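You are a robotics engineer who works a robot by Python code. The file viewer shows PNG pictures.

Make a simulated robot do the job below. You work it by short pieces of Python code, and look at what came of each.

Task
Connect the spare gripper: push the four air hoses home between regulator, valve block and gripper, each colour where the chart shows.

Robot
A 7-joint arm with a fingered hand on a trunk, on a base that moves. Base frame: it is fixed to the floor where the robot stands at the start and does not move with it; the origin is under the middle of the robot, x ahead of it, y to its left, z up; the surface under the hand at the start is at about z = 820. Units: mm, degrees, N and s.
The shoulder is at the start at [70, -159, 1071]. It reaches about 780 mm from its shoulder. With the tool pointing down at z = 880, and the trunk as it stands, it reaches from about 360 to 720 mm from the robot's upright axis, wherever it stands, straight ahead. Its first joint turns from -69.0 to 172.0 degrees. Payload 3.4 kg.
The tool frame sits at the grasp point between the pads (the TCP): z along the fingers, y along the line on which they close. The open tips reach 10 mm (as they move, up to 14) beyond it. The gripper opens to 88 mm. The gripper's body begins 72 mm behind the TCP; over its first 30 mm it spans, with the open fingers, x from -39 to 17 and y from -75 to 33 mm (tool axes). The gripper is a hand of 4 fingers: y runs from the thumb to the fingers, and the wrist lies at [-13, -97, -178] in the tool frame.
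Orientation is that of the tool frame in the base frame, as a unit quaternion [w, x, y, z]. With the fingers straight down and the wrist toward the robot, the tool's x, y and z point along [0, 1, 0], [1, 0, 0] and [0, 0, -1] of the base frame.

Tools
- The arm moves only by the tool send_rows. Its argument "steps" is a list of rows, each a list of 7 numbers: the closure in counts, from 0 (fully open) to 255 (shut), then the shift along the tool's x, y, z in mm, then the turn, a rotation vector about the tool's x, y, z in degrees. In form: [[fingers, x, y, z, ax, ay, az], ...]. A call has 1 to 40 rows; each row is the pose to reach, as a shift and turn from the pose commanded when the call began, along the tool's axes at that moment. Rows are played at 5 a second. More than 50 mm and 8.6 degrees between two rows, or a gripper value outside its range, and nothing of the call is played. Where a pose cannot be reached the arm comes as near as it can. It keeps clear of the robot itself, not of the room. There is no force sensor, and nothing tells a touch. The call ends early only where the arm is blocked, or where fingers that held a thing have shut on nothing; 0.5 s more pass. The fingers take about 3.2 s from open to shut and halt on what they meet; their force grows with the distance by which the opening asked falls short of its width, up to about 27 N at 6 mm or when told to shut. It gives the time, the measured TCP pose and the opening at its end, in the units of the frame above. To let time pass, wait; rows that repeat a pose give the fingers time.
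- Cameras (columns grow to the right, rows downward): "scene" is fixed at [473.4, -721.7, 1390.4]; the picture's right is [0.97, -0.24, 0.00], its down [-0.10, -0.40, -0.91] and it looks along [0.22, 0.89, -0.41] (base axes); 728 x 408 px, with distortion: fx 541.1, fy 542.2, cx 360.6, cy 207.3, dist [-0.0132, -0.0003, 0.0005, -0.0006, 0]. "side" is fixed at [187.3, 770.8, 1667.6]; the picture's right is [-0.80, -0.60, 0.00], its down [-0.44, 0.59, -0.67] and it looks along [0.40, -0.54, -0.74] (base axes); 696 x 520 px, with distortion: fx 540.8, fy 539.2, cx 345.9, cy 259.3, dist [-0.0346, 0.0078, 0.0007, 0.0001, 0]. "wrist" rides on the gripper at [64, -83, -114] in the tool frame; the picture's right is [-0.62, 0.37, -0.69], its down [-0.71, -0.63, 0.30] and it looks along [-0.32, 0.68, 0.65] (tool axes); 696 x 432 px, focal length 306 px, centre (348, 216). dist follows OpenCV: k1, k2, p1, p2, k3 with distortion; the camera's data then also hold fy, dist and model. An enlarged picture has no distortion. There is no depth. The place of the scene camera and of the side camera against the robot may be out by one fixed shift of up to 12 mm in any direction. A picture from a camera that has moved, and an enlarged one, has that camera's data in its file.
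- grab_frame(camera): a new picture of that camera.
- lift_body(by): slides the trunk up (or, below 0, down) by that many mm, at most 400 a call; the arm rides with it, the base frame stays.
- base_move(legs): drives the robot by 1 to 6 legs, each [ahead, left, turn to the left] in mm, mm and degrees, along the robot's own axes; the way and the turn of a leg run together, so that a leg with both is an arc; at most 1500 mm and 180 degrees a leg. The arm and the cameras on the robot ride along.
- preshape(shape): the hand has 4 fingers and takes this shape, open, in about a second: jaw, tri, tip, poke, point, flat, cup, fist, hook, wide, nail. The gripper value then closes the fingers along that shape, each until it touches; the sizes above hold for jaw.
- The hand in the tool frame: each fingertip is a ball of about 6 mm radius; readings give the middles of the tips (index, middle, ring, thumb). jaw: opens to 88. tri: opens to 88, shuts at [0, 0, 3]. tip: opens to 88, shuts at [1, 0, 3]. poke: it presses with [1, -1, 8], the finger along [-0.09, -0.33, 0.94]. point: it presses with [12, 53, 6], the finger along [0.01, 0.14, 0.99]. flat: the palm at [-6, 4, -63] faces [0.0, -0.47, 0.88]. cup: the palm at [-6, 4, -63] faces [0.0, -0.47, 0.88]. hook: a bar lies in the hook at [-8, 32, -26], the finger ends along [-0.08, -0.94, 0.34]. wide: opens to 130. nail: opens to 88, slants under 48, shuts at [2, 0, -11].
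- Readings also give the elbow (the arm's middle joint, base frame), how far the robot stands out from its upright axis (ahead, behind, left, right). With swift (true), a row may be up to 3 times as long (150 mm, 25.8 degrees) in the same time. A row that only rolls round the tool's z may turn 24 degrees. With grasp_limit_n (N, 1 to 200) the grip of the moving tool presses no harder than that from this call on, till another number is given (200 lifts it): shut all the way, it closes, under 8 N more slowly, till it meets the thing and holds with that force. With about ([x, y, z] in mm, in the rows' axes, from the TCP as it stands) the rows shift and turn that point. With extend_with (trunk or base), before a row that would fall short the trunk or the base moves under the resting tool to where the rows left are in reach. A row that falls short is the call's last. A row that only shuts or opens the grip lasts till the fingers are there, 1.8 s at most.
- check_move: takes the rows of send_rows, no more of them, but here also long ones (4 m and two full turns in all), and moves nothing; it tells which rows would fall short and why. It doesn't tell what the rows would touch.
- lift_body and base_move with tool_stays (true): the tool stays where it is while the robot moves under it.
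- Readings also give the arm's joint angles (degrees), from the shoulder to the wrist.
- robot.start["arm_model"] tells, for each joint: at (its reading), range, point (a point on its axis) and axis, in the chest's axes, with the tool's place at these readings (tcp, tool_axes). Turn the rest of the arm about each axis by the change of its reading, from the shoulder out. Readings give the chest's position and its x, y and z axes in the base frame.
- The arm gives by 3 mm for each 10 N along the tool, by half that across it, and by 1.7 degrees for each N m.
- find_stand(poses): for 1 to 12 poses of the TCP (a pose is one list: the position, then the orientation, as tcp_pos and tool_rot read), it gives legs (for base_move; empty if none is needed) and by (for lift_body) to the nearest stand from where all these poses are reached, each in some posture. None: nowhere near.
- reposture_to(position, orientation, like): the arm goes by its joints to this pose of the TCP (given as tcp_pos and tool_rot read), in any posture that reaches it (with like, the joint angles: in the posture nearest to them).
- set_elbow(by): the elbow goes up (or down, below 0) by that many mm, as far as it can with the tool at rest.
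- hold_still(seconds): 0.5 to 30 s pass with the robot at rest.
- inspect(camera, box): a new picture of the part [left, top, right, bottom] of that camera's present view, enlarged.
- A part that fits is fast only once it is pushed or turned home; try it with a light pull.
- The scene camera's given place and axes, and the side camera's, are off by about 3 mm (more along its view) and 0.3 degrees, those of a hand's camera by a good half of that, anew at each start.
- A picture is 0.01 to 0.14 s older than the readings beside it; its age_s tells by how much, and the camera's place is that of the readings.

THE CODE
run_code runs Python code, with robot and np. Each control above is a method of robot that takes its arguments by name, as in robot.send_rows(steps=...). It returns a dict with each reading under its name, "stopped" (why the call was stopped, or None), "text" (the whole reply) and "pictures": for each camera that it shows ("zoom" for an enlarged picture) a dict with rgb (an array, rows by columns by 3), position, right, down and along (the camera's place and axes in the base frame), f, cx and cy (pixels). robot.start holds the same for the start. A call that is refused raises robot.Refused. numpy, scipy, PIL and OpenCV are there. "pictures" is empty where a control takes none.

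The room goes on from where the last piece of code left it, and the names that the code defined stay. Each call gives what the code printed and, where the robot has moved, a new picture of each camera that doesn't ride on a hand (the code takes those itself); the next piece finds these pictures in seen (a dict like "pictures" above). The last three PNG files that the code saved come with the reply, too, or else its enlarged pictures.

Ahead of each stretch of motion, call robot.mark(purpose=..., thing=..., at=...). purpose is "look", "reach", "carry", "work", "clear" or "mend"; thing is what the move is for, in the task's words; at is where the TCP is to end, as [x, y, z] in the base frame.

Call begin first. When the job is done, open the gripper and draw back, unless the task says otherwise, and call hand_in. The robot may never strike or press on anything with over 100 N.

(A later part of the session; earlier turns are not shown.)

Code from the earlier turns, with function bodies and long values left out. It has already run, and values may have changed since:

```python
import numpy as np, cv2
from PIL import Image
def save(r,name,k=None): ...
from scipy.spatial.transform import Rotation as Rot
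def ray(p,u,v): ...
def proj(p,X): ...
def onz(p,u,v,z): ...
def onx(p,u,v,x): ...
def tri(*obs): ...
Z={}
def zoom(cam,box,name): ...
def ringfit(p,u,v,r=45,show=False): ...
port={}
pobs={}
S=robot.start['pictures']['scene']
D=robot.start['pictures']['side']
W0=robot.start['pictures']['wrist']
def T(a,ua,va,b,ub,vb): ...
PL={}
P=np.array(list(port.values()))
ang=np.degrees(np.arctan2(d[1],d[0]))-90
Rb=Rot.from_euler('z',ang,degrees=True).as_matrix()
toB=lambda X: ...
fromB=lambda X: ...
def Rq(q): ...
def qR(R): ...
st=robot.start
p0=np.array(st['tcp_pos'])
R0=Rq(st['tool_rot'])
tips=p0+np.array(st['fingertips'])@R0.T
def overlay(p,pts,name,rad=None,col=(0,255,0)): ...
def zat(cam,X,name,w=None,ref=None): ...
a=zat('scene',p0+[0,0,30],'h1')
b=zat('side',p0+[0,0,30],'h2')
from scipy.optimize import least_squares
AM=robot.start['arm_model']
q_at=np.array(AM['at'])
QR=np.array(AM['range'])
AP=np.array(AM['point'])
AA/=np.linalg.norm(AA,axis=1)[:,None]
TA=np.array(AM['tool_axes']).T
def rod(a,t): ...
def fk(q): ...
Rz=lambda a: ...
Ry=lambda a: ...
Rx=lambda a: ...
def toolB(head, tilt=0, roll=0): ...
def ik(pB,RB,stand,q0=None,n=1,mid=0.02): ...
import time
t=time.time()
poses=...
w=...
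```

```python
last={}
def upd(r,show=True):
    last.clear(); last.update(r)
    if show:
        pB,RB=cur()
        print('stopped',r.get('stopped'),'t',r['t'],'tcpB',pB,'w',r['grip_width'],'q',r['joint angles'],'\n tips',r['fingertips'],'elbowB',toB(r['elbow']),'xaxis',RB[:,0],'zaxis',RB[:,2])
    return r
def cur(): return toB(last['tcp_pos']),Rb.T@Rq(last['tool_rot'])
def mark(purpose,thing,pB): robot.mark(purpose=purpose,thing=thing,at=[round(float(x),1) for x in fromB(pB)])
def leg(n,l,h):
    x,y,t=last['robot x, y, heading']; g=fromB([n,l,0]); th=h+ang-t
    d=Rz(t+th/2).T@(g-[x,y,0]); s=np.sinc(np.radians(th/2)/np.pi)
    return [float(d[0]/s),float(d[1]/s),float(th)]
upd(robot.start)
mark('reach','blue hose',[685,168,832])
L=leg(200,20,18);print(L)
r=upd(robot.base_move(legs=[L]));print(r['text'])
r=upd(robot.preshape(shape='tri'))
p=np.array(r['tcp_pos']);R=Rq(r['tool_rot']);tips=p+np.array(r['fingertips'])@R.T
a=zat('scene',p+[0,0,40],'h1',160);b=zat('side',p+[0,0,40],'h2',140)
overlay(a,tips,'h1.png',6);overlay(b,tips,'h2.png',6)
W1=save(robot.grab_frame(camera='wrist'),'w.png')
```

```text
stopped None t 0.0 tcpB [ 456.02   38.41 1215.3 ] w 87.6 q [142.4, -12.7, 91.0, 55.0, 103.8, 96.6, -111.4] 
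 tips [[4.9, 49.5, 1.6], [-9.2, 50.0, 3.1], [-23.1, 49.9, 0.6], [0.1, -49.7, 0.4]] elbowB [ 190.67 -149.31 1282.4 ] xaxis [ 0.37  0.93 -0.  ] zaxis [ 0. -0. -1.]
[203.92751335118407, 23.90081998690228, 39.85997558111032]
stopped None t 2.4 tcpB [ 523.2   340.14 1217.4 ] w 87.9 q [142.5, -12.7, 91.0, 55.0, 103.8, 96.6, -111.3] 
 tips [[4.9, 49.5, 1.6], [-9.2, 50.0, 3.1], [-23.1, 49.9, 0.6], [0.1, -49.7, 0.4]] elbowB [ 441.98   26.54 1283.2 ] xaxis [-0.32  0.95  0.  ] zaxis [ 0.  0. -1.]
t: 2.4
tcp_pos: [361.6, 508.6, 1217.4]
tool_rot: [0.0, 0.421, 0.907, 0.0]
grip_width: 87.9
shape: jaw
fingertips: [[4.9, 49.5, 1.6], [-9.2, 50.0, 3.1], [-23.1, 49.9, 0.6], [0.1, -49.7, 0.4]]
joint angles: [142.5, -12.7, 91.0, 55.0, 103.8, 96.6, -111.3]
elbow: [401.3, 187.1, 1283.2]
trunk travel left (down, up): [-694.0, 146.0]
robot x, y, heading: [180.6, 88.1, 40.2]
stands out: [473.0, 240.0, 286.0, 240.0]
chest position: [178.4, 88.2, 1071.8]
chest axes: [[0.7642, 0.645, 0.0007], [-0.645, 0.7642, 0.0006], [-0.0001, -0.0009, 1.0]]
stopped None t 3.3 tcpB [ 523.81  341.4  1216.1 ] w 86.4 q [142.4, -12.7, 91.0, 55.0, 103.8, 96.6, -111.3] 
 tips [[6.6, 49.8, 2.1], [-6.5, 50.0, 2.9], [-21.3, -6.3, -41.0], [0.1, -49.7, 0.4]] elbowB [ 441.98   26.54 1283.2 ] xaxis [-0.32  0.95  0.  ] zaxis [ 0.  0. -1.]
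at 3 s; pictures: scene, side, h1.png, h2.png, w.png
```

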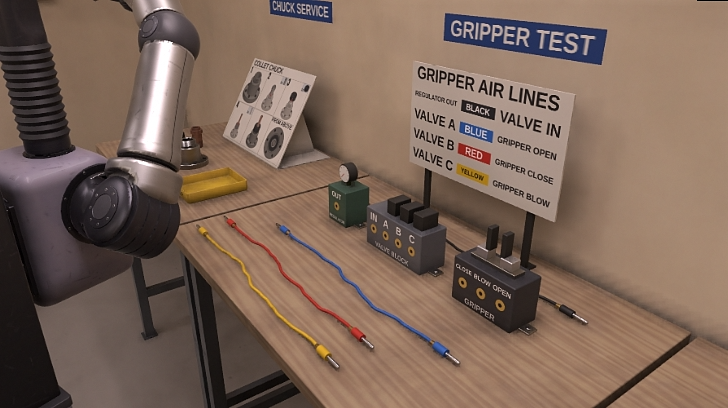

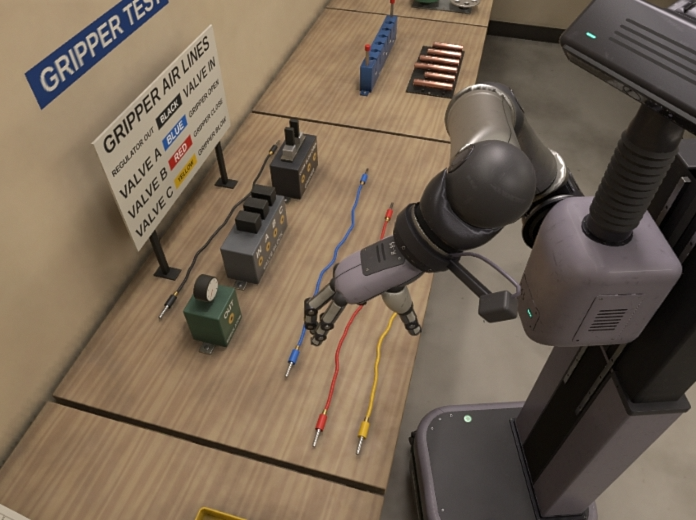

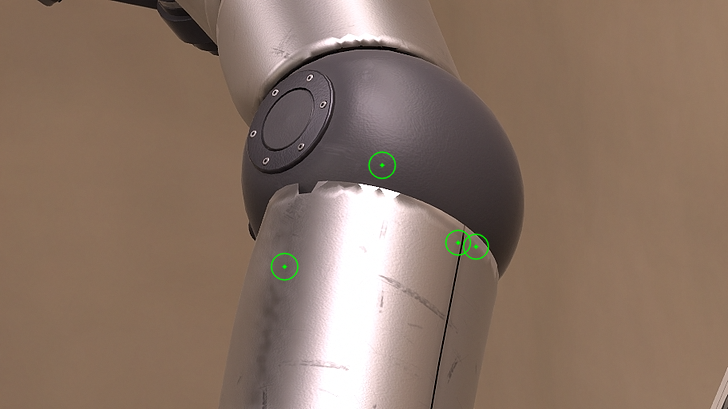

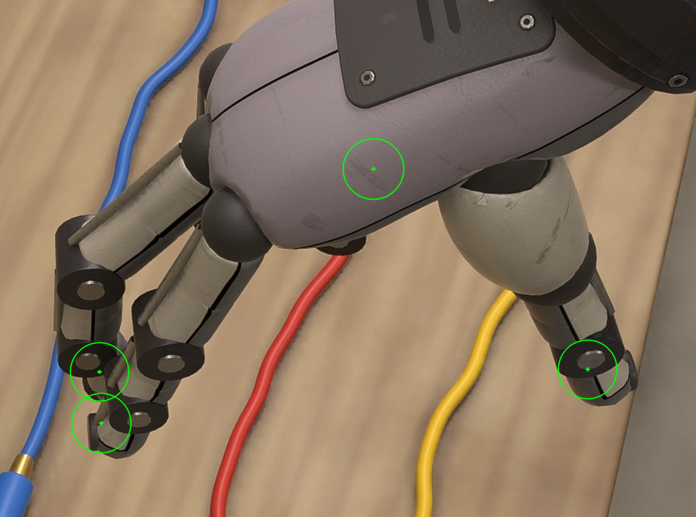

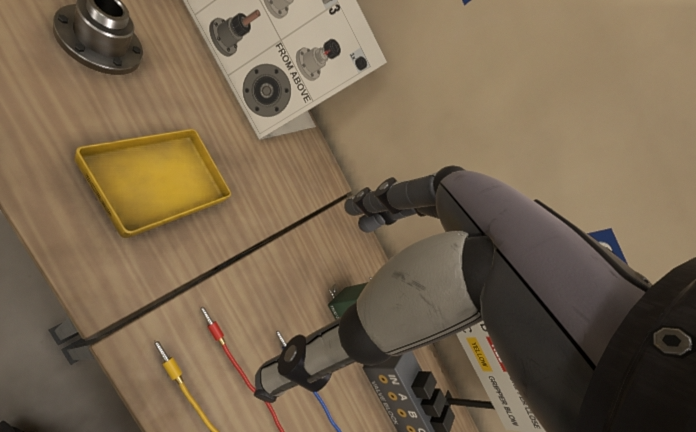

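```python
from scipy.interpolate import PchipInterpolator, CubicSpline
CMD={'p':np.array([523.5,340.8,1216.7]),'a':np.array([90+40.2-ang+0.0,0,0]),'g':0}
pB,RB=cur(); print(np.degrees(np.arctan2(RB[1,0],RB[0,0])),CMD)
def mkrows(seq):
    R0=toolB(*CMD['a']);rows=[]
    for p,a,g in seq:
        rows.append([int(round(g))]+[round(float(x),3) for x in np.r_[R0.T@(np.array(p)-CMD['p']),Rot.from_matrix(R0.T@toolB(*a)).as_rotvec(degrees=True)]])
    return rows
def path(wps,g=None,v=40,w=7.5,gspan=(0,0.8),ease=True):
    pts=np.array([np.r_[CMD['p'],CMD['a']]]+[np.r_[p,a] for p,a in wps],float)
    cost=lambda d:np.maximum(np.linalg.norm(d[:,:3],axis=1)/v,np.linalg.norm(d[:,3:],axis=1)/w)
    s=np.r_[0,np.cumsum(np.maximum(cost(np.diff(pts,axis=0)),1e-4))]
    f=PchipInterpolator(s,pts); ss=np.linspace(0,s[-1],600); X=f(ss)
    c=np.r_[0,np.cumsum(cost(np.diff(X,axis=0)))]
    n=max(1,int(np.ceil(c[-1])))
    while True:
        sp=np.array([min(1,(i+1)/2.5,(n-i)/2.5) for i in range(n)]) if ease else np.ones(n)
        if sp.sum()>=c[-1]-1e-6: break
        n+=1
    u=np.cumsum(sp)/sp.sum(); Y=f(np.interp(u*c[-1],c,ss)); Y[-1]=pts[-1]
    g=CMD['g'] if g is None else g
    return [(y[:3],y[3:],CMD['g']+(g-CMD['g'])*np.clip((ui-gspan[0])/(gspan[1]-gspan[0]),0,1)) for y,ui in zip(Y,u)]
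LOG=[]
def play(seq,check=True,**kw):
    rows=mkrows(seq)
    r=robot.send_rows(steps=rows,**kw); upd(r)
    CMD.update(p=np.array(seq[-1][0],float),a=np.array(seq[-1][1],float),g=seq[-1][2])
    pB,RB=cur(); e=pB-CMD['p']; er=Rot.from_matrix(RB@toolB(*CMD['a']).T).as_rotvec(degrees=True)
    LOG.append((CMD['p'].copy(),CMD['a'].copy(),e,er))
    print(' rows',len(rows),'meas-cmd',e,er,'chest z',r['chest position'][2])
    if r['stopped'] or np.linalg.norm(e)>5: print(r['text'])
    return r
def chk(seq): t=robot.check_move(steps=mkrows(seq))['text']; print(len(seq),t); return t
seq=path([([655,200,1040],[94,10,0]),([687,164,890],[90,12,0])],g=145,v=48)
t=chk(seq)
```

```text
108.38546683412861 {'p': array([ 523.5,  340.8, 1216.7]), 'a': array([108.64,   0.  ,   0.  ]), 'g': 0}
11 every row is in reach
fingertips at the last pose, as now bent (base frame): [[621.0, 429.0, 889.0], [627.0, 417.0, 885.0], [583.0, 375.0, 926.0], [531.0, 386.0, 889.0]]
at 3 s; pictures: scene, side
```

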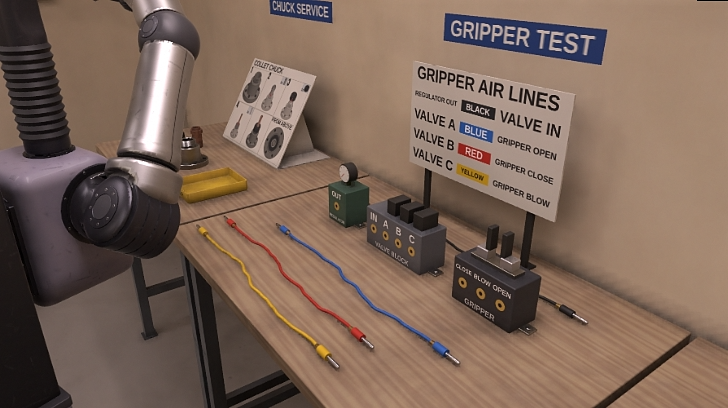

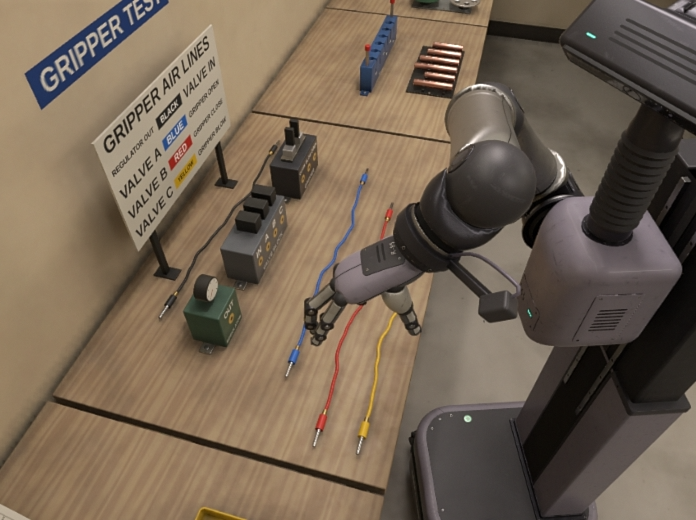

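```python
CMD['a'][0]=108.45
seq=path([([655,200,1040],[94,10,0]),([687,163,870],[90,12,0])],g=150,v=48)
r=play(seq)
def tipsW():
    return np.array(last['tcp_pos'])+np.array(last['fingertips'])@Rq(last['tool_rot']).T
def wz(X,name,w=None):
    global WF
    WF=robot.grab_frame(camera='wrist')['pictures']['wrist']
    return zat('wrist',X,name,w,ref=WF)
X=PL['bL'][1]
a=zat('scene',X+[0,0,35],'h1');b=zat('side',X+[0,0,35],'h2');c=wz(X+[0,0,10],'w1',220)
for z,n in [(a,'h1'),(b,'h2'),(c,'w1')]: overlay(z,np.vstack([tipsW()[[0,1,3]],PL['bL']]),n+'.png',6)
```

```text
stopped None t 6.8 tcpB [685.93 163.37 870.3 ] w 35.4 q [113.2, 32.0, 59.0, 115.4, 58.3, 64.3, -63.3] 
 tips [[7.9, 24.1, 3.8], [-8.4, 25.4, 3.9], [-20.6, -6.6, -47.6], [0.5, -24.5, 3.0]] elbowB [ 579.03 -155.89 1154.7 ] xaxis [-0.    0.98  0.21] zaxis [-0.    0.21 -0.98]
 rows 11 meas-cmd [-1.07  0.37  0.3 ] [ 0.07 -0.    0.16] chest z 1070.8
at 7 s; pictures: scene, side, h1.png, h2.png, w1.png
```

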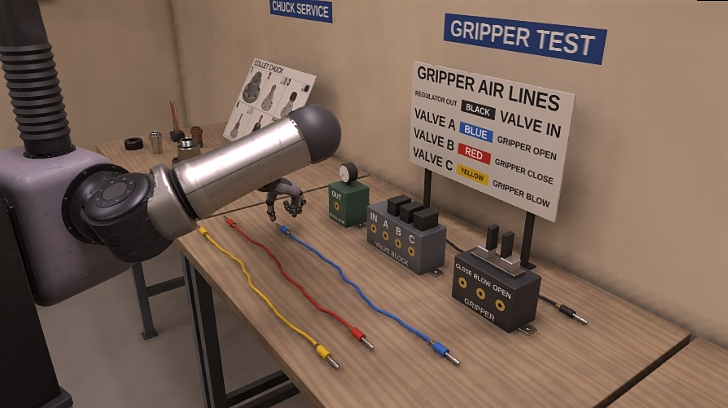

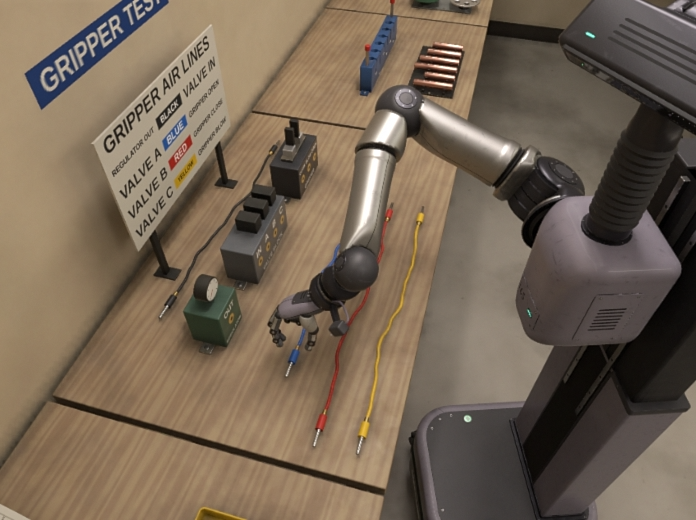

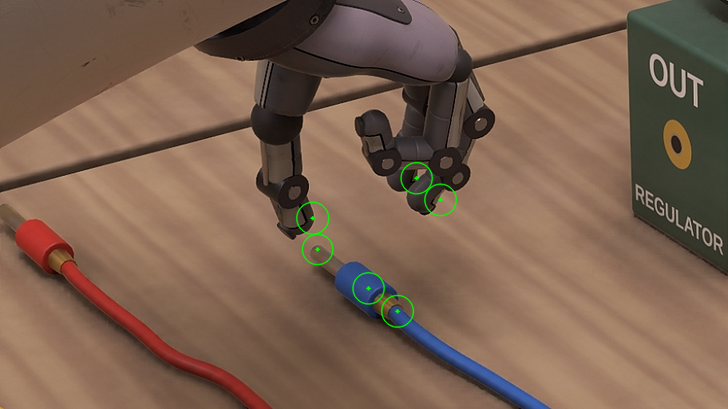

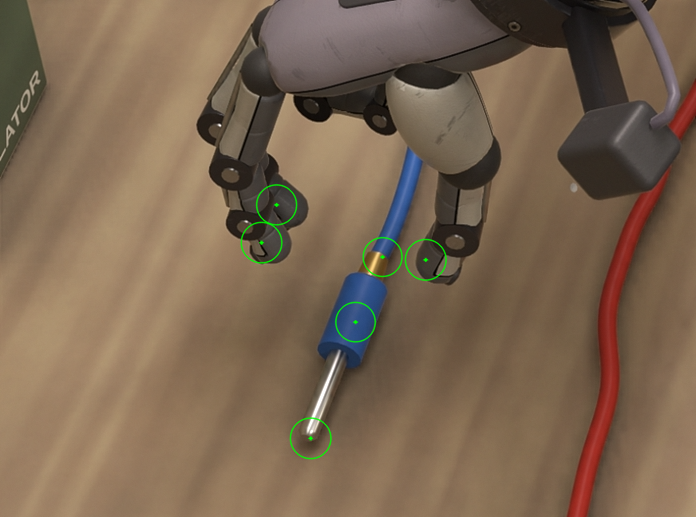

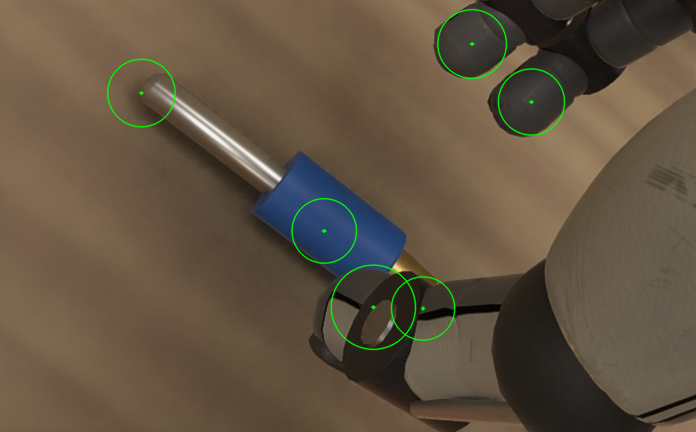

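```python
tw=tipsW()
for i,(sa,sb) in zip([3,0,1],[((297,221),(435,262)),((403,180),(271,243)),((426,200),(287,208))]):
    X,e=T('h1',*sa,'h2',*sb); print(toB(tw[i]-X),e)
DIM={'hb':13.0,'rb':7.5,'tip':43.0,'rs':3.2}
def model_pts(cam,C,u,dim=None):
    d=dim or DIM
    v=np.array(cam['position'])-C; e1=np.cross(u,v);e1/=np.linalg.norm(e1);e2=np.cross(e1,u)  # e2 toward camera
    cur_=[]
    for s in (1,-1):
        cur_.append(('b',np.array([C+u*t+s*e1*d['rb'] for t in np.linspace(-d['hb'],d['hb'],16)])))
        cur_.append(('s',np.array([C+u*t+s*e1*d['rs'] for t in np.linspace(d['hb'],d['tip']-d['rs'],16)])))
    front=(v@u)>0
    for s in (1,-1):
        th=np.linspace(0,np.pi,14)*(-1 if (s>0)==front else 1)
        cur_.append(('e' if s>0 else 'r',np.array([C+u*s*d['hb']+d['rb']*(e1*np.cos(t)+e2*np.sin(t)) for t in th])))
    Ct=C+u*(d['tip']-d['rs']); vt=np.array(cam['position'])-Ct; vt/=np.linalg.norm(vt); e3=np.cross(vt,e1); e3*=np.sign(e3@u)
    cur_.append(('t',np.array([Ct+d['rs']*(e1*np.cos(t)+e3*np.sin(t)) for t in np.linspace(0,np.pi,10)])))
    return cur_
def crop_draw(cam,C,u,size=110,out=440,extra=None,ctr=None,draw=True):
    cu,cv_=proj(cam,C+u*15 if ctr is None else ctr)[0]
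    sc=cam['f']/((C-cam['position'])@cam['along']); k=out/(size*sc)
    M=np.array([[k,0,out/2-k*cu],[0,k,out/2-k*cv_]])
    im=cv2.warpAffine(np.asarray(cam['rgb']).astype(np.uint8),M,(out,out),flags=cv2.INTER_CUBIC)
    im=(255*(im/255.)**0.75).astype(np.uint8)
    if draw:
        for _,c in model_pts(cam,C,u):
            uv=proj(cam,c)*k+M[:,2]; cv2.polylines(im,[np.round(uv*16).astype(np.int32)],False,(0,255,0),1,cv2.LINE_AA,4)
    if extra is not None:
        for uv in proj(cam,extra)*k+M[:,2]: cv2.circle(im,tuple(np.round(uv*16).astype(int).tolist()),32,(255,0,255),-1,cv2.LINE_AA,4)
    return im
def shift(cam,d):
    c=dict(cam);c['position']=np.array(cam['position'])+d;return c
C=PL['bL'][1];u=fromB([0,1,0])
Image.fromarray(np.hstack([crop_draw(Z[n],C,u,70) for n in ('h1','h2','w1')])).save('o.png')
C2=PL['bR'][1]
Image.fromarray(np.hstack([crop_draw(Z[n],C2,-u,70,600) for n in ('s6','d6')])).save('o2.png')
```

```text
[ 4.47 -0.94 -0.21] [1.38, 1.38]
[ 4.28 -0.49 -0.61] [1.15, 1.15]
[ 4.58 -1.31 -0.85] [0.75, 0.75]
at 7 s; pictures: o.png, o2.png
```

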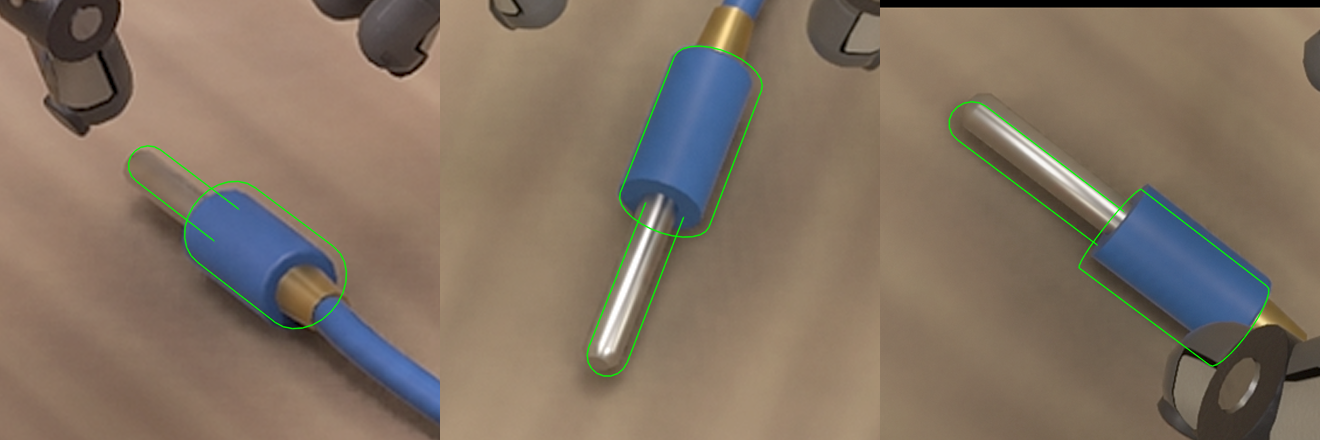

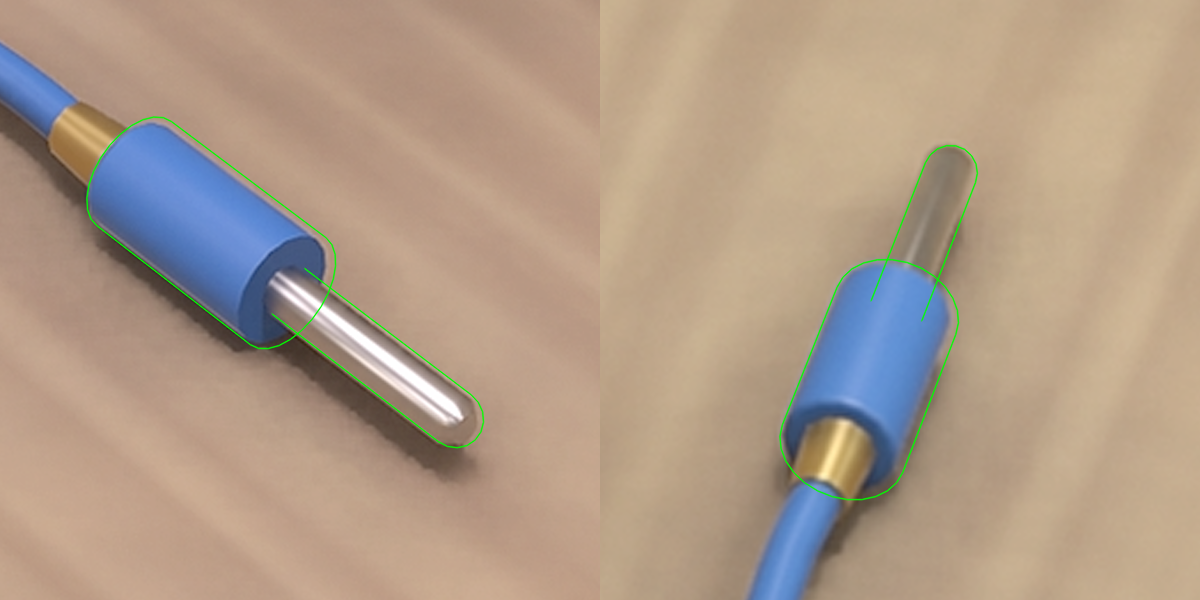

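```python
from scipy.ndimage import map_coordinates, gaussian_filter
DIM.update(hb=12.5,rb=6.75,tip=42.5,rs=3.0)
def udir(h,e): return fromB([np.cos(np.radians(h))*np.cos(np.radians(e)),np.sin(np.radians(h))*np.cos(np.radians(e)),np.sin(np.radians(e))])
def lab(cam):
    if '_lab' not in cam:
        L=cv2.cvtColor(np.asarray(cam['rgb']).astype(np.float32)/255,cv2.COLOR_RGB2Lab); cam['_lab']=gaussian_filter(L,(0.7,0.7,0))
    return cam['_lab']
def fitplug(cams,C,h,e,rng=(2.5,1.5,0.9,0.6,0.5),dims=False,off=False,wt=None,occl=None,fix=None,verbose=True):
    wt=wt or {'b':1,'s':0.5,'e':1,'r':0.7,'t':0.4}
    x=np.r_[C,h,e,[DIM[k] for k in ('hb','rb','tip','rs')],np.zeros(2*len(cams))];x0=x.copy()
    def mp(x,i):
        cam=cams[i];d=dict(zip(('hb','rb','tip','rs'),x[5:9])); sc=cam['f']/((x[:3]-cam['position'])@cam['along'])
        return [(k,proj(cam,c)+x[9+2*i:11+2*i]*sc) for k,c in model_pts(cam,x[:3],udir(x[3],x[4]),d)],sc
    for R_ in rng:
        Tg=[]
        for i,cam in enumerate(cams):
            cs,sc=mp(x,i);L=lab(cam);tg=[]
            for k,uv in cs:
                t=np.gradient(uv,axis=0);nn=np.c_[-t[:,1],t[:,0]];nn/=np.linalg.norm(nn,axis=1)[:,None]
                s=np.linspace(-R_,R_,41)*sc; Q=uv[:,None]+s[None,:,None]*nn[:,None]
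                def smp(Q): return np.stack([map_coordinates(L[...,c],[Q[...,1],Q[...,0]],order=1,mode='nearest') for c in range(3)],-1)
                g=np.linalg.norm(smp(Q+nn[:,None]*.8)-smp(Q-nn[:,None]*.8),axis=-1)
                j=(np.sqrt(g)*np.exp(-0.25*(s/sc/R_)**2)).argmax(1);gm=g[np.arange(len(j)),j]
                w=wt[k]*np.clip(gm/5,0,1)*((j>0)&(j<40))
                if occl is not None:
                    for Xo,ro in occl:
                        if np.linalg.norm(Xo-cam['position'])<np.linalg.norm(x[:3]-cam['position']):
                            w=w*(np.linalg.norm(uv-proj(cam,Xo)[0],axis=1)>ro*cam['f']/((Xo-cam['position'])@cam['along']))
                tg.append((Q[np.arange(len(j)),j],nn,w))
            Tg.append(tg)
        def res(x,only=False):
            o=[]
            for i in range(len(cams)):
                cs,sc=mp(x,i)
                for (k,uv),(q,nn,w) in zip(cs,Tg[i]): o.append(w*((uv-q)*nn).sum(1)/sc)
            if only: return np.concatenate(o)
            return np.r_[np.concatenate(o),(x[:5]-x0[:5])*0.01,(x[9:]-x0[9:])*0.05]
        free=np.r_[[True]*5,[dims]*4,[off]*(2*len(cams))].astype(bool)
        for f_ in (fix or []): free[f_]=False
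        def rf(y): z=x.copy();z[free]=y;return res(z)
        x[free]=least_squares(rf,x[free],loss='cauchy',f_scale=max(0.12,R_/5),max_nfev=15).x
    if verbose: print('fit C',toB(x[:3]),'h,e',x[3:5],'dims',x[5:9] if dims else '','off',x[9:] if off else '','med',np.median(abs(res(x,True))).round(3))
    return x[:3].copy(),x[3],x[4]
def showfit(cams,f,name='o.png',size=70,**k):
    Image.fromarray(np.hstack([crop_draw(c,f[0],udir(f[1],f[2]),size,**k) for c in cams])).save(name)
FP={}
for k,ns in {'bR':('s6','d6'),'rR':('s5','d6'),'yR':('s5','d6'),'bL':('s4','d4'),'rL':('s4','d5'),'yL':('s4','d5')}.items():
    print(k,end=' ');FP[k]=fitplug([Z[n] for n in ns],PL[k][1],90 if k[1]=='L' else -90,0,dims=True,off=True)
f=fitplug([Z['w1']],PL['bL'][1]+fromB([3,-1,0]),90,0,occl=[(tw[3],9)]);showfit([Z['w1']],f,out=700)
```

```text
bR fit C [ 667.06 -361.29  825.99] h,e [-91.03   1.72] dims [12.54  6.85 41.57  2.8 ] off [  7.15 -13.18 -19.98  -0.04] med 0.028
rR fit C [ 590.68 -257.17  820.38] h,e [-91.52   3.31] dims [12.73  6.83 41.55  1.46] off [ -0.42 -15.94 -11.59   0.49] med 0.03
yR fit C [ 525.06 -254.52  825.9 ] h,e [-91.13   2.54] dims [12.9   6.87 41.75  1.46] off [ 0.54 -5.1  -4.88  0.04] med 0.026
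bL fit C [682.56 167.03 829.24] h,e [90.55  0.8 ] dims [12.67  6.88 43.26  1.4 ] off [ 0.5  -0.81 -3.36 -0.17] med 0.032
rL fit C [600.93 273.88 828.79] h,e [89.95  0.14] dims [12.75  6.84 42.68  3.19] off [-3.39 -0.72 -0.87  1.22] med 0.018
yL fit C [542.35 270.09 825.21] h,e [90.4   1.47] dims [12.72  6.96 40.73  3.19] off [-14.77   0.28  11.38   0.9 ] med 0.024
fit C [684.67 168.99 833.68] h,e [81.77 -7.84] dims  off  med 0.03
at 7 s; pictures: o.png
```

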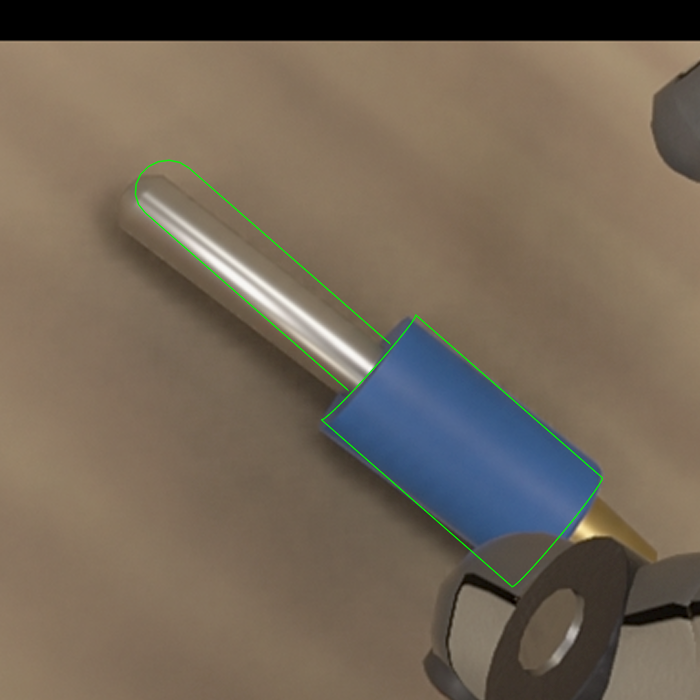

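```python
DIM.update(hb=12.7,rb=6.87,tip=42.8,rs=3.15)
WB={'b':1,'s':0,'e':1,'r':0.7,'t':0}
f=fitplug([Z['w1']],PL['bL'][1]+fromB([2,-1,0]),90,0,occl=[(tw[3],9)],wt=WB,fix=[3,4]);showfit([Z['w1']],f,out=700)
# three-camera rays to the barrel centre
def centre_px(cam,C,h,e,**k):
    f=fitplug([cam],C,h,e,wt=WB,fix=[2,3,4],verbose=False,**k); return (cam,*proj(cam,f[0])[0])
for k,ns in {'bR':('s6','d6'),'rR':('s5','d6'),'yR':('s5','d6'),'bL':('s4','d4'),'rL':('s4','d5'),'yL':('s4','d5')}.items():
    oo=[centre_px(Z[n],PL[k][1],90 if k[1]=='L' else -90,0) for n in ns]; X,e=tri(*oo); FP[k]=X; pobs[k]=oo; print(k,toB(X),e)
uv=proj(Z['w1'],f[0])[0]
for z in (826,827,828,829): print(toB(onz(Z['w1'],*uv,z)))
```

```text
fit C [685.98 168.49 831.22] h,e [90.  0.] dims  off  med 0.0
bR [ 685.24 -352.63  828.55] [0.48, 0.48]
rR [ 599.79 -244.54  828.38] [0.61, 0.61]
yR [ 528.92 -250.65  828.27] [0.69, 0.69]
bL [684.82 168.37 829.51] [1.0, 1.0]
rL [599.88 276.22 829.55] [1.4, 1.4]
yL [529.26 270.41 829.27] [1.56, 1.56]
[688.6  167.38 826.  ]
[688.1  167.59 827.  ]
[687.59 167.8  828.  ]
[687.09 168.01 829.  ]
at 7 s; pictures: o.png
```

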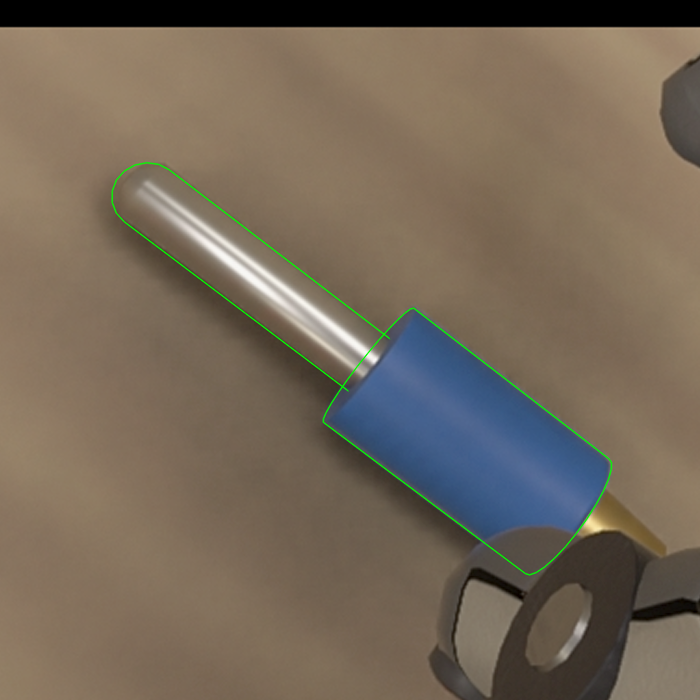

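```python
print('gripper fingers top',[toB(x[0]) for x in (T(S,492,226,'d3',296,98),T(S,508,233,'d3',324,50))],'gauge',toB(T(S,349,163,'d1',345,42)[0]),'solenoid',toB(T('s1',480,140,'d2',316,127)[0]))
mark('reach','blue hose',[687.8,165.5,832])
seq=path([([687.8,165.5,846],[90,7,0]),([687.8,165.5,832],[90,7,0])],g=178,v=20,gspan=(0,0.6))
r=play(seq)
def look3(X,ww=200,ov=True):
    a=zat('scene',X,'h1');b=zat('side',X,'h2');c=wz(X,'w1',ww); return a,b,c
a,b,c=look3(FP['bL']+fromB([0,10,0]))
```

```text
gripper fingers top [array([ 844.57, -297.75,  981.1 ]), array([ 845.53, -331.6 ,  980.87])] gauge [841.82 134.22 970.57] solenoid [845.78 -45.69 943.73]
stopped None t 8.1 tcpB [686.9  165.03 832.2 ] w 27.2 q [109.6, 26.4, 56.2, 111.1, 57.0, 65.4, -62.6] 
 tips [[6.7, 18.7, 3.2], [-7.9, 18.9, 2.5], [-20.6, -6.6, -47.6], [-0.5, -19.7, 2.4]] elbowB [ 588.18 -127.57 1141.9 ] xaxis [-0.01  0.99  0.12] zaxis [-0.    0.12 -0.99]
 rows 4 meas-cmd [-0.9  -0.47  0.2 ] [0.03 0.04 0.33] chest z 1070.8
at 8 s; pictures: scene, side, h1.png, h2.png, w1.png
```

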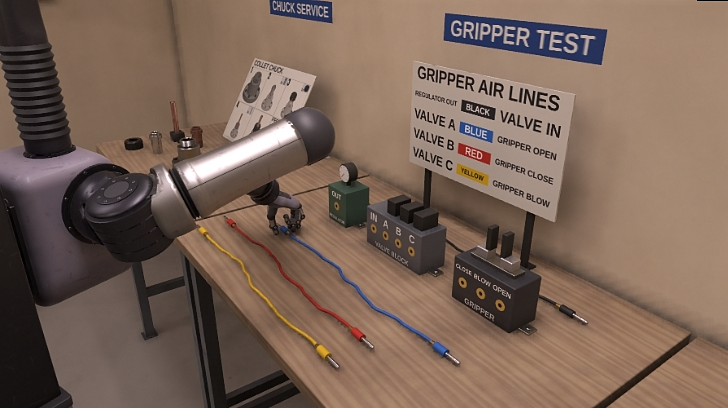

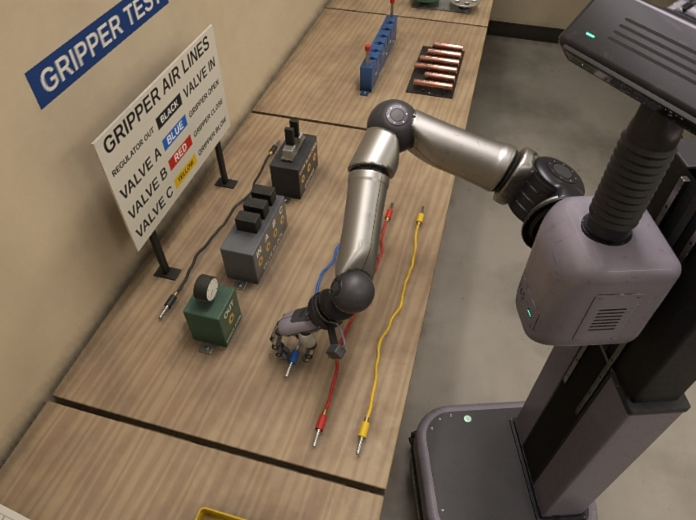

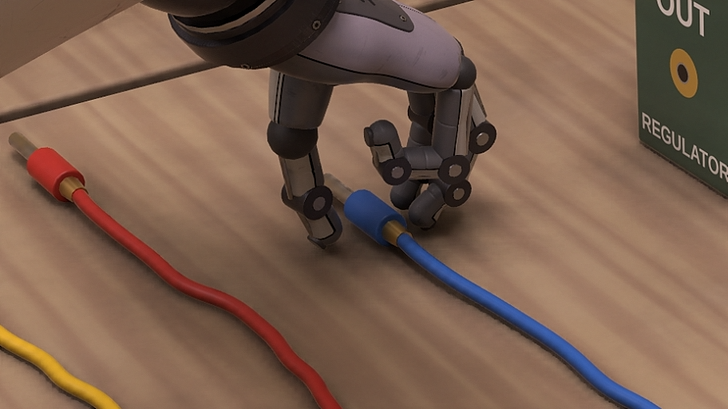

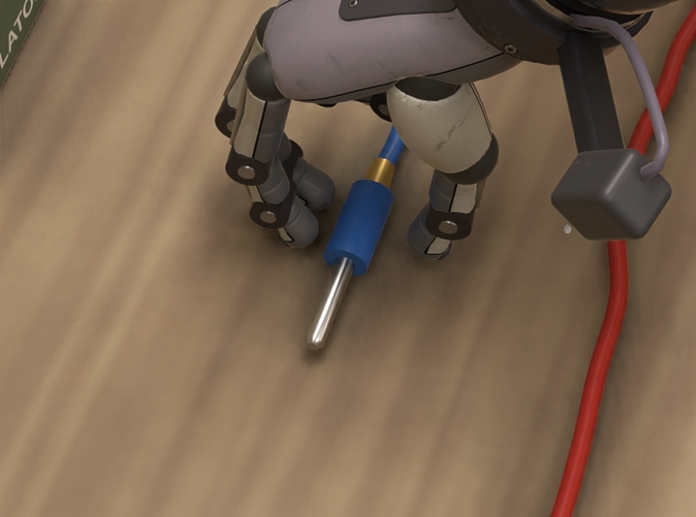

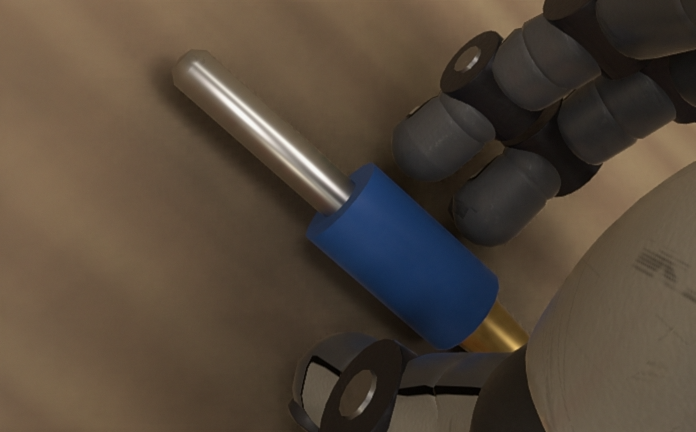

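```python
tw=tipsW()
def toTool(X): return (np.asarray(X)-last['tcp_pos'])@Rq(last['tool_rot'])
f=fitplug([Z['w1']],fromB([687,168,829.5]),90,0,occl=[(tw[3],8)],wt=WB,fix=[3,4]);print(toTool(f[0]))
uv=proj(Z['w1'],f[0])[0]
for z in (826,827,828,829): print(toB(onz(Z['w1'],*uv,z)),toTool(onz(Z['w1'],*uv,z)))
dl=fromB([3.5,-0.8,-1])
ex=tw[[0,1,3]]-dl
Image.fromarray(np.hstack([crop_draw(Z[n],FP['bL'],udir(90,0),80,640,extra=ex,ctr=FP['bL']) for n in ('h1','h2')])).save('o.png')
```

```text
fit C [685.12 168.39 830.63] h,e [90.  0.] dims  off  med 0.009
[ 3.16 -1.76  1.97]
[688.23 166.59 826.  ] [0.78 1.34 6.34]
[687.56 166.97 827.  ] [1.29 0.67 5.4 ]
[686.89 167.36 828.  ] [1.81 0.   4.45]
[686.22 167.75 829.  ] [ 2.32 -0.66  3.51]
at 8 s; pictures: o.png
```

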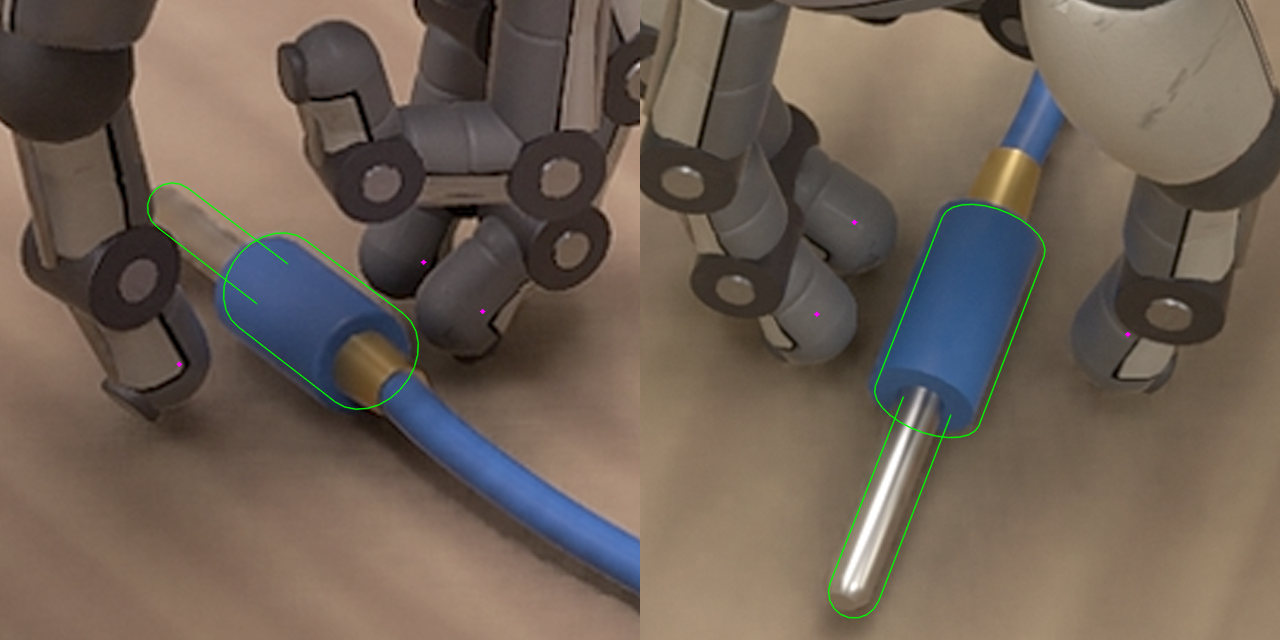

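```python
def grip(g,**kw): return play([(CMD['p'],CMD['a'],g)],**kw)
r=grip(255)
a,b,c=look3(FP['bL']+fromB([0,10,0]))
```

```text
stopped None t 9.7 tcpB [687.66 165.59 832.9 ] w 8.0 q [109.7, 26.5, 56.3, 111.1, 57.0, 65.4, -62.7] 
 tips [[4.0, 9.5, 2.6], [-7.4, 7.7, 2.0], [-20.0, -6.0, -51.7], [1.7, -10.5, 1.8]] elbowB [ 586.04 -128.34 1147.8 ] xaxis [-0.01  0.99  0.12] zaxis [-0.    0.12 -0.99]
 rows 1 meas-cmd [-0.14  0.09  0.9 ] [0.12 0.11 0.33] chest z 1070.9
at 10 s; pictures: scene, side, h1.png, h2.png, w1.png
```

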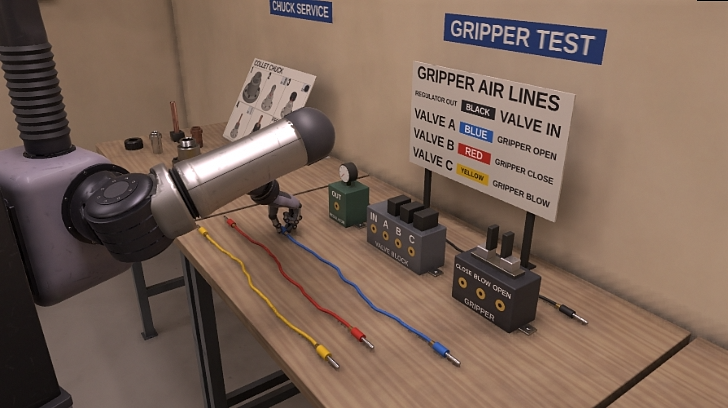

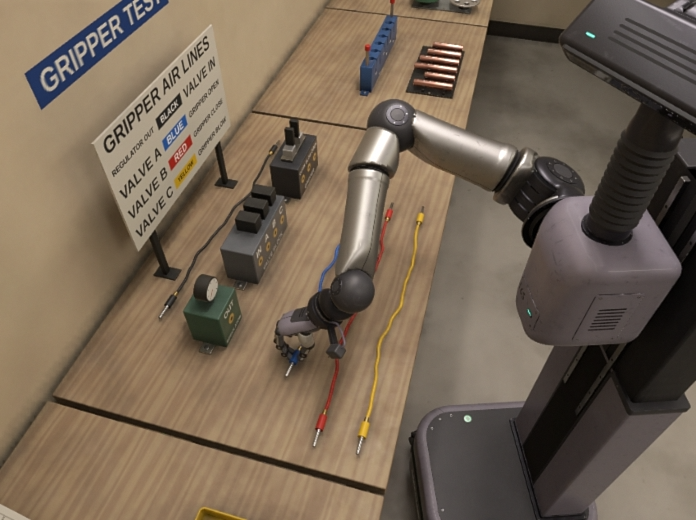

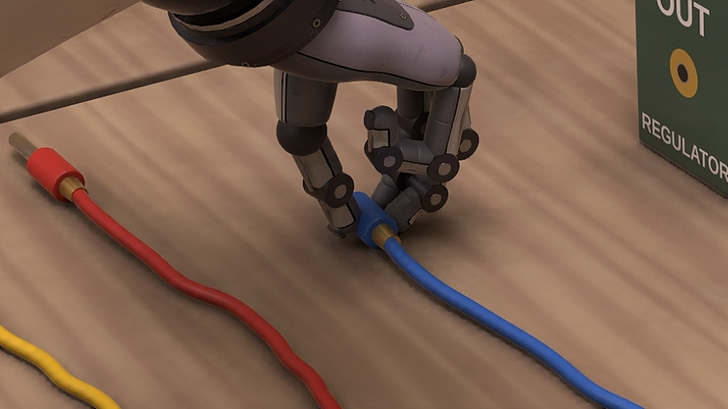

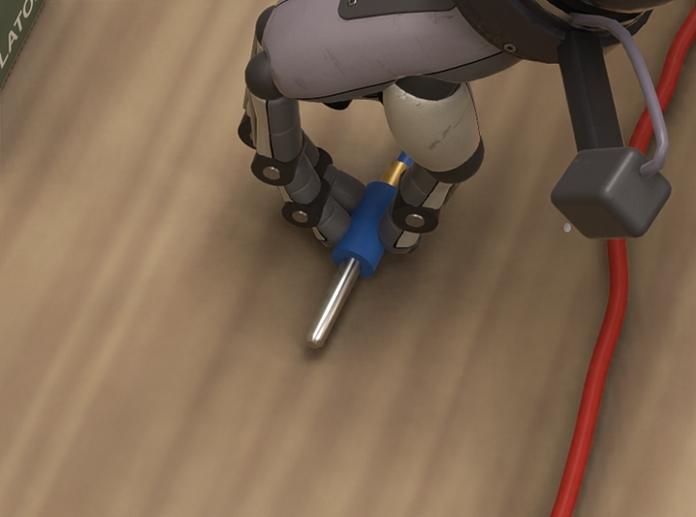

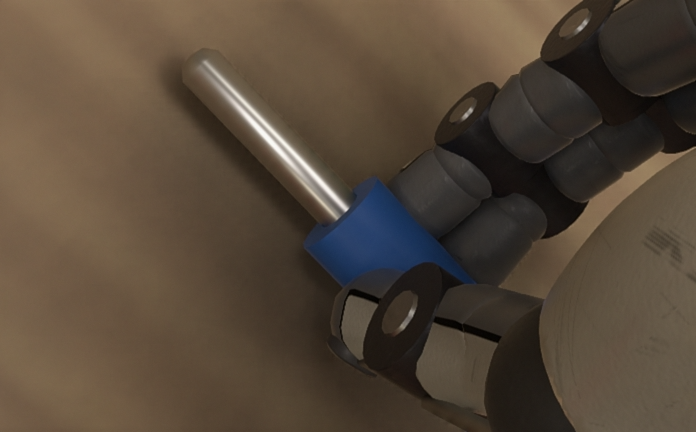

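```python
def locshift(key):
    X=tri(*pobs[key])[0]; out=[]
    for o in pobs[key]:
        c,d=ray(*o); v=X-c; out.append(v-(v@d)*d)
    return out
def cams2(key): s=locshift(key); return [shift(Z['h1'],s[0]),shift(Z['h2'],s[1])]
cs=cams2('bL'); dl=fromB([2.5,-1,-1.3]); tw=tipsW()
cw=shift(Z['w1'],-dl)
f=fitplug([cs[1],cw],FP['bL']+fromB([-1.5,0,0]),85,0,occl=[(t-dl,7) for t in tw[[0,1,3]]],wt=WB,rng=(1.2,.8,.5),fix=[2,4])
showfit(cs+[cw],f)
print(toB(onz(cs[1],315,341,829.5)),toB(onz(cs[1],353,262,829.5)),toB(onz(cw,203,68,829.5)),toB(onz(cw,340,210,829.5)))
```

```text
fit C [681.66 167.87 829.51] h,e [85.66  0.  ] dims  off  med 0.0
[684.52 208.45 829.5 ] [682.48 180.27 829.5 ] [685.55 207.73 829.5 ] [682.82 180.44 829.5 ]
at 10 s; pictures: o.png
```

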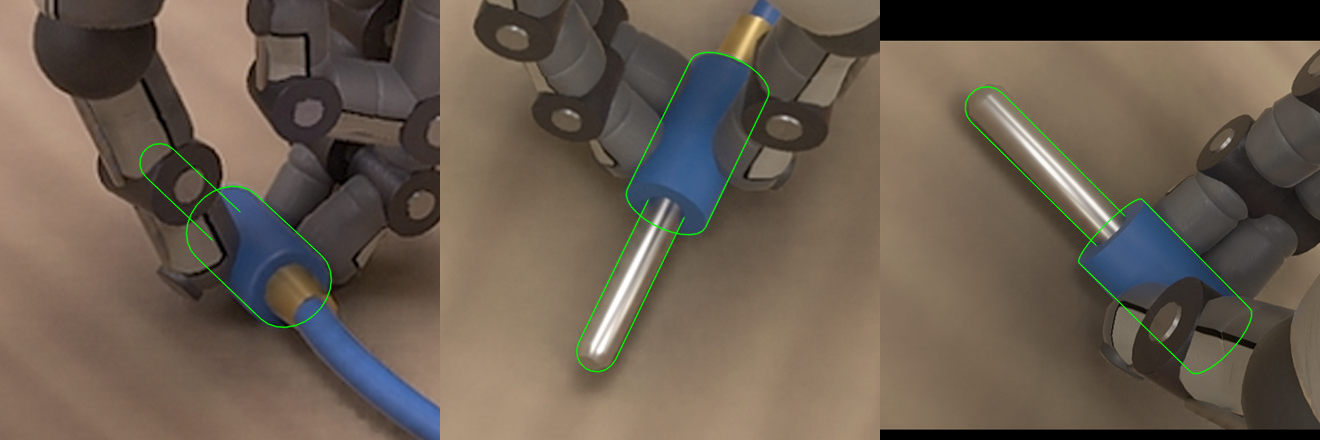

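```python
H={}
def sethand(Cb,ub):   # plug centre and direction in bench axes (commanded-pose frame)
    R=toolB(*CMD['a']); H['c']=R.T@(np.array(Cb)-CMD['p']); H['u']=R.T@np.array(ub); print('in hand',H)
def posefor(Cb,roll,ub=(1,0,0),h0=0):
    r=least_squares(lambda x:toolB(x[0],x[1],roll)@H['u']-np.array(ub),[h0,7]); a=np.r_[r.x,roll]
    return np.array(Cb)-toolB(*a)@H['c'],a
DL=np.array([3.0,-1,-1.5])
sethand(toB(f[0])+DL,toB(udir(85.3,0)))
PB={k:toB(v) for k,v in port.items()}
p,a=posefor(PB['A']+DL-[42.8+12,0,0],14);print(p,a)
mark('carry','blue hose',p)
seq=path([([688,160,858],[88,7,0]),([705,50,885],[48,7,7]),([p[0]-18,p[1]+4,p[2]+3],[a[0]+4,a[1],13]),(p,a)],v=35,w=8)
r=play(seq)
a_,b_,c_=look3(fromB(PB['A']-[25,0,0]),240)
```

```text
in hand {'c': array([ 0.87, -3.14,  4.13]), 'u': array([0.99, 0.08, 0.12])}
[758.38 -51.09 868.49] [ 4.84  8.17 14.  ]
stopped stopped in row 5: the held thing left the tool; the commanded pose is now the measured one t 11.4 tcpB [695.44  92.2  882.  ] w 0.0 q [116.9, 35.5, 58.5, 114.8, 71.6, 79.4, -52.5] 
 tips [[8.0, 3.1, 4.3], [-7.9, -4.9, -2.1], [-20.5, -4.8, -49.3], [1.2, 8.5, -2.6]] elbowB [ 571.44 -175.9  1165.3 ] xaxis [0.45 0.89 0.13] zaxis [-0.01  0.15 -0.99]
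 rows 13 meas-cmd [-62.94 143.29  13.51] [-8.96 -4.91 58.91] chest z 1070.5
t: 11.4
tcp_pos: [612.9, 341.3, 882.0]
tool_rot: [-0.07, 0.735, 0.674, 0.021]
grip_width: 0.0
shape: tri
fingertips: [[8.0, 3.1, 4.3], [-7.9, -4.9, -2.1], [-20.5, -4.8, -49.3], [1.2, 8.5, -2.6]]
joint angles: [116.9, 35.5, 58.5, 114.8, 71.6, 79.4, -52.5]
elbow: [596.1, 46.4, 1165.3]
joints allow a turn about the tool's z of: [290.0, -80.0]
trunk travel left (down, up): [-693.0, 147.0]
robot x, y, heading: [180.7, 88.1, 40.2]
stands out: [528.0, 240.0, 253.0, 375.0]
chest position: [179.6, 89.7, 1070.5]
chest axes: [[0.7643, 0.6448, -0.0006], [-0.6448, 0.7643, 0.0012], [0.0012, -0.0006, 1.0]]
stopped in row 5: the held thing left the tool; the commanded pose is now the measured one
at 11 s; pictures: scene, side, h1.png, h2.png, w1.png
```

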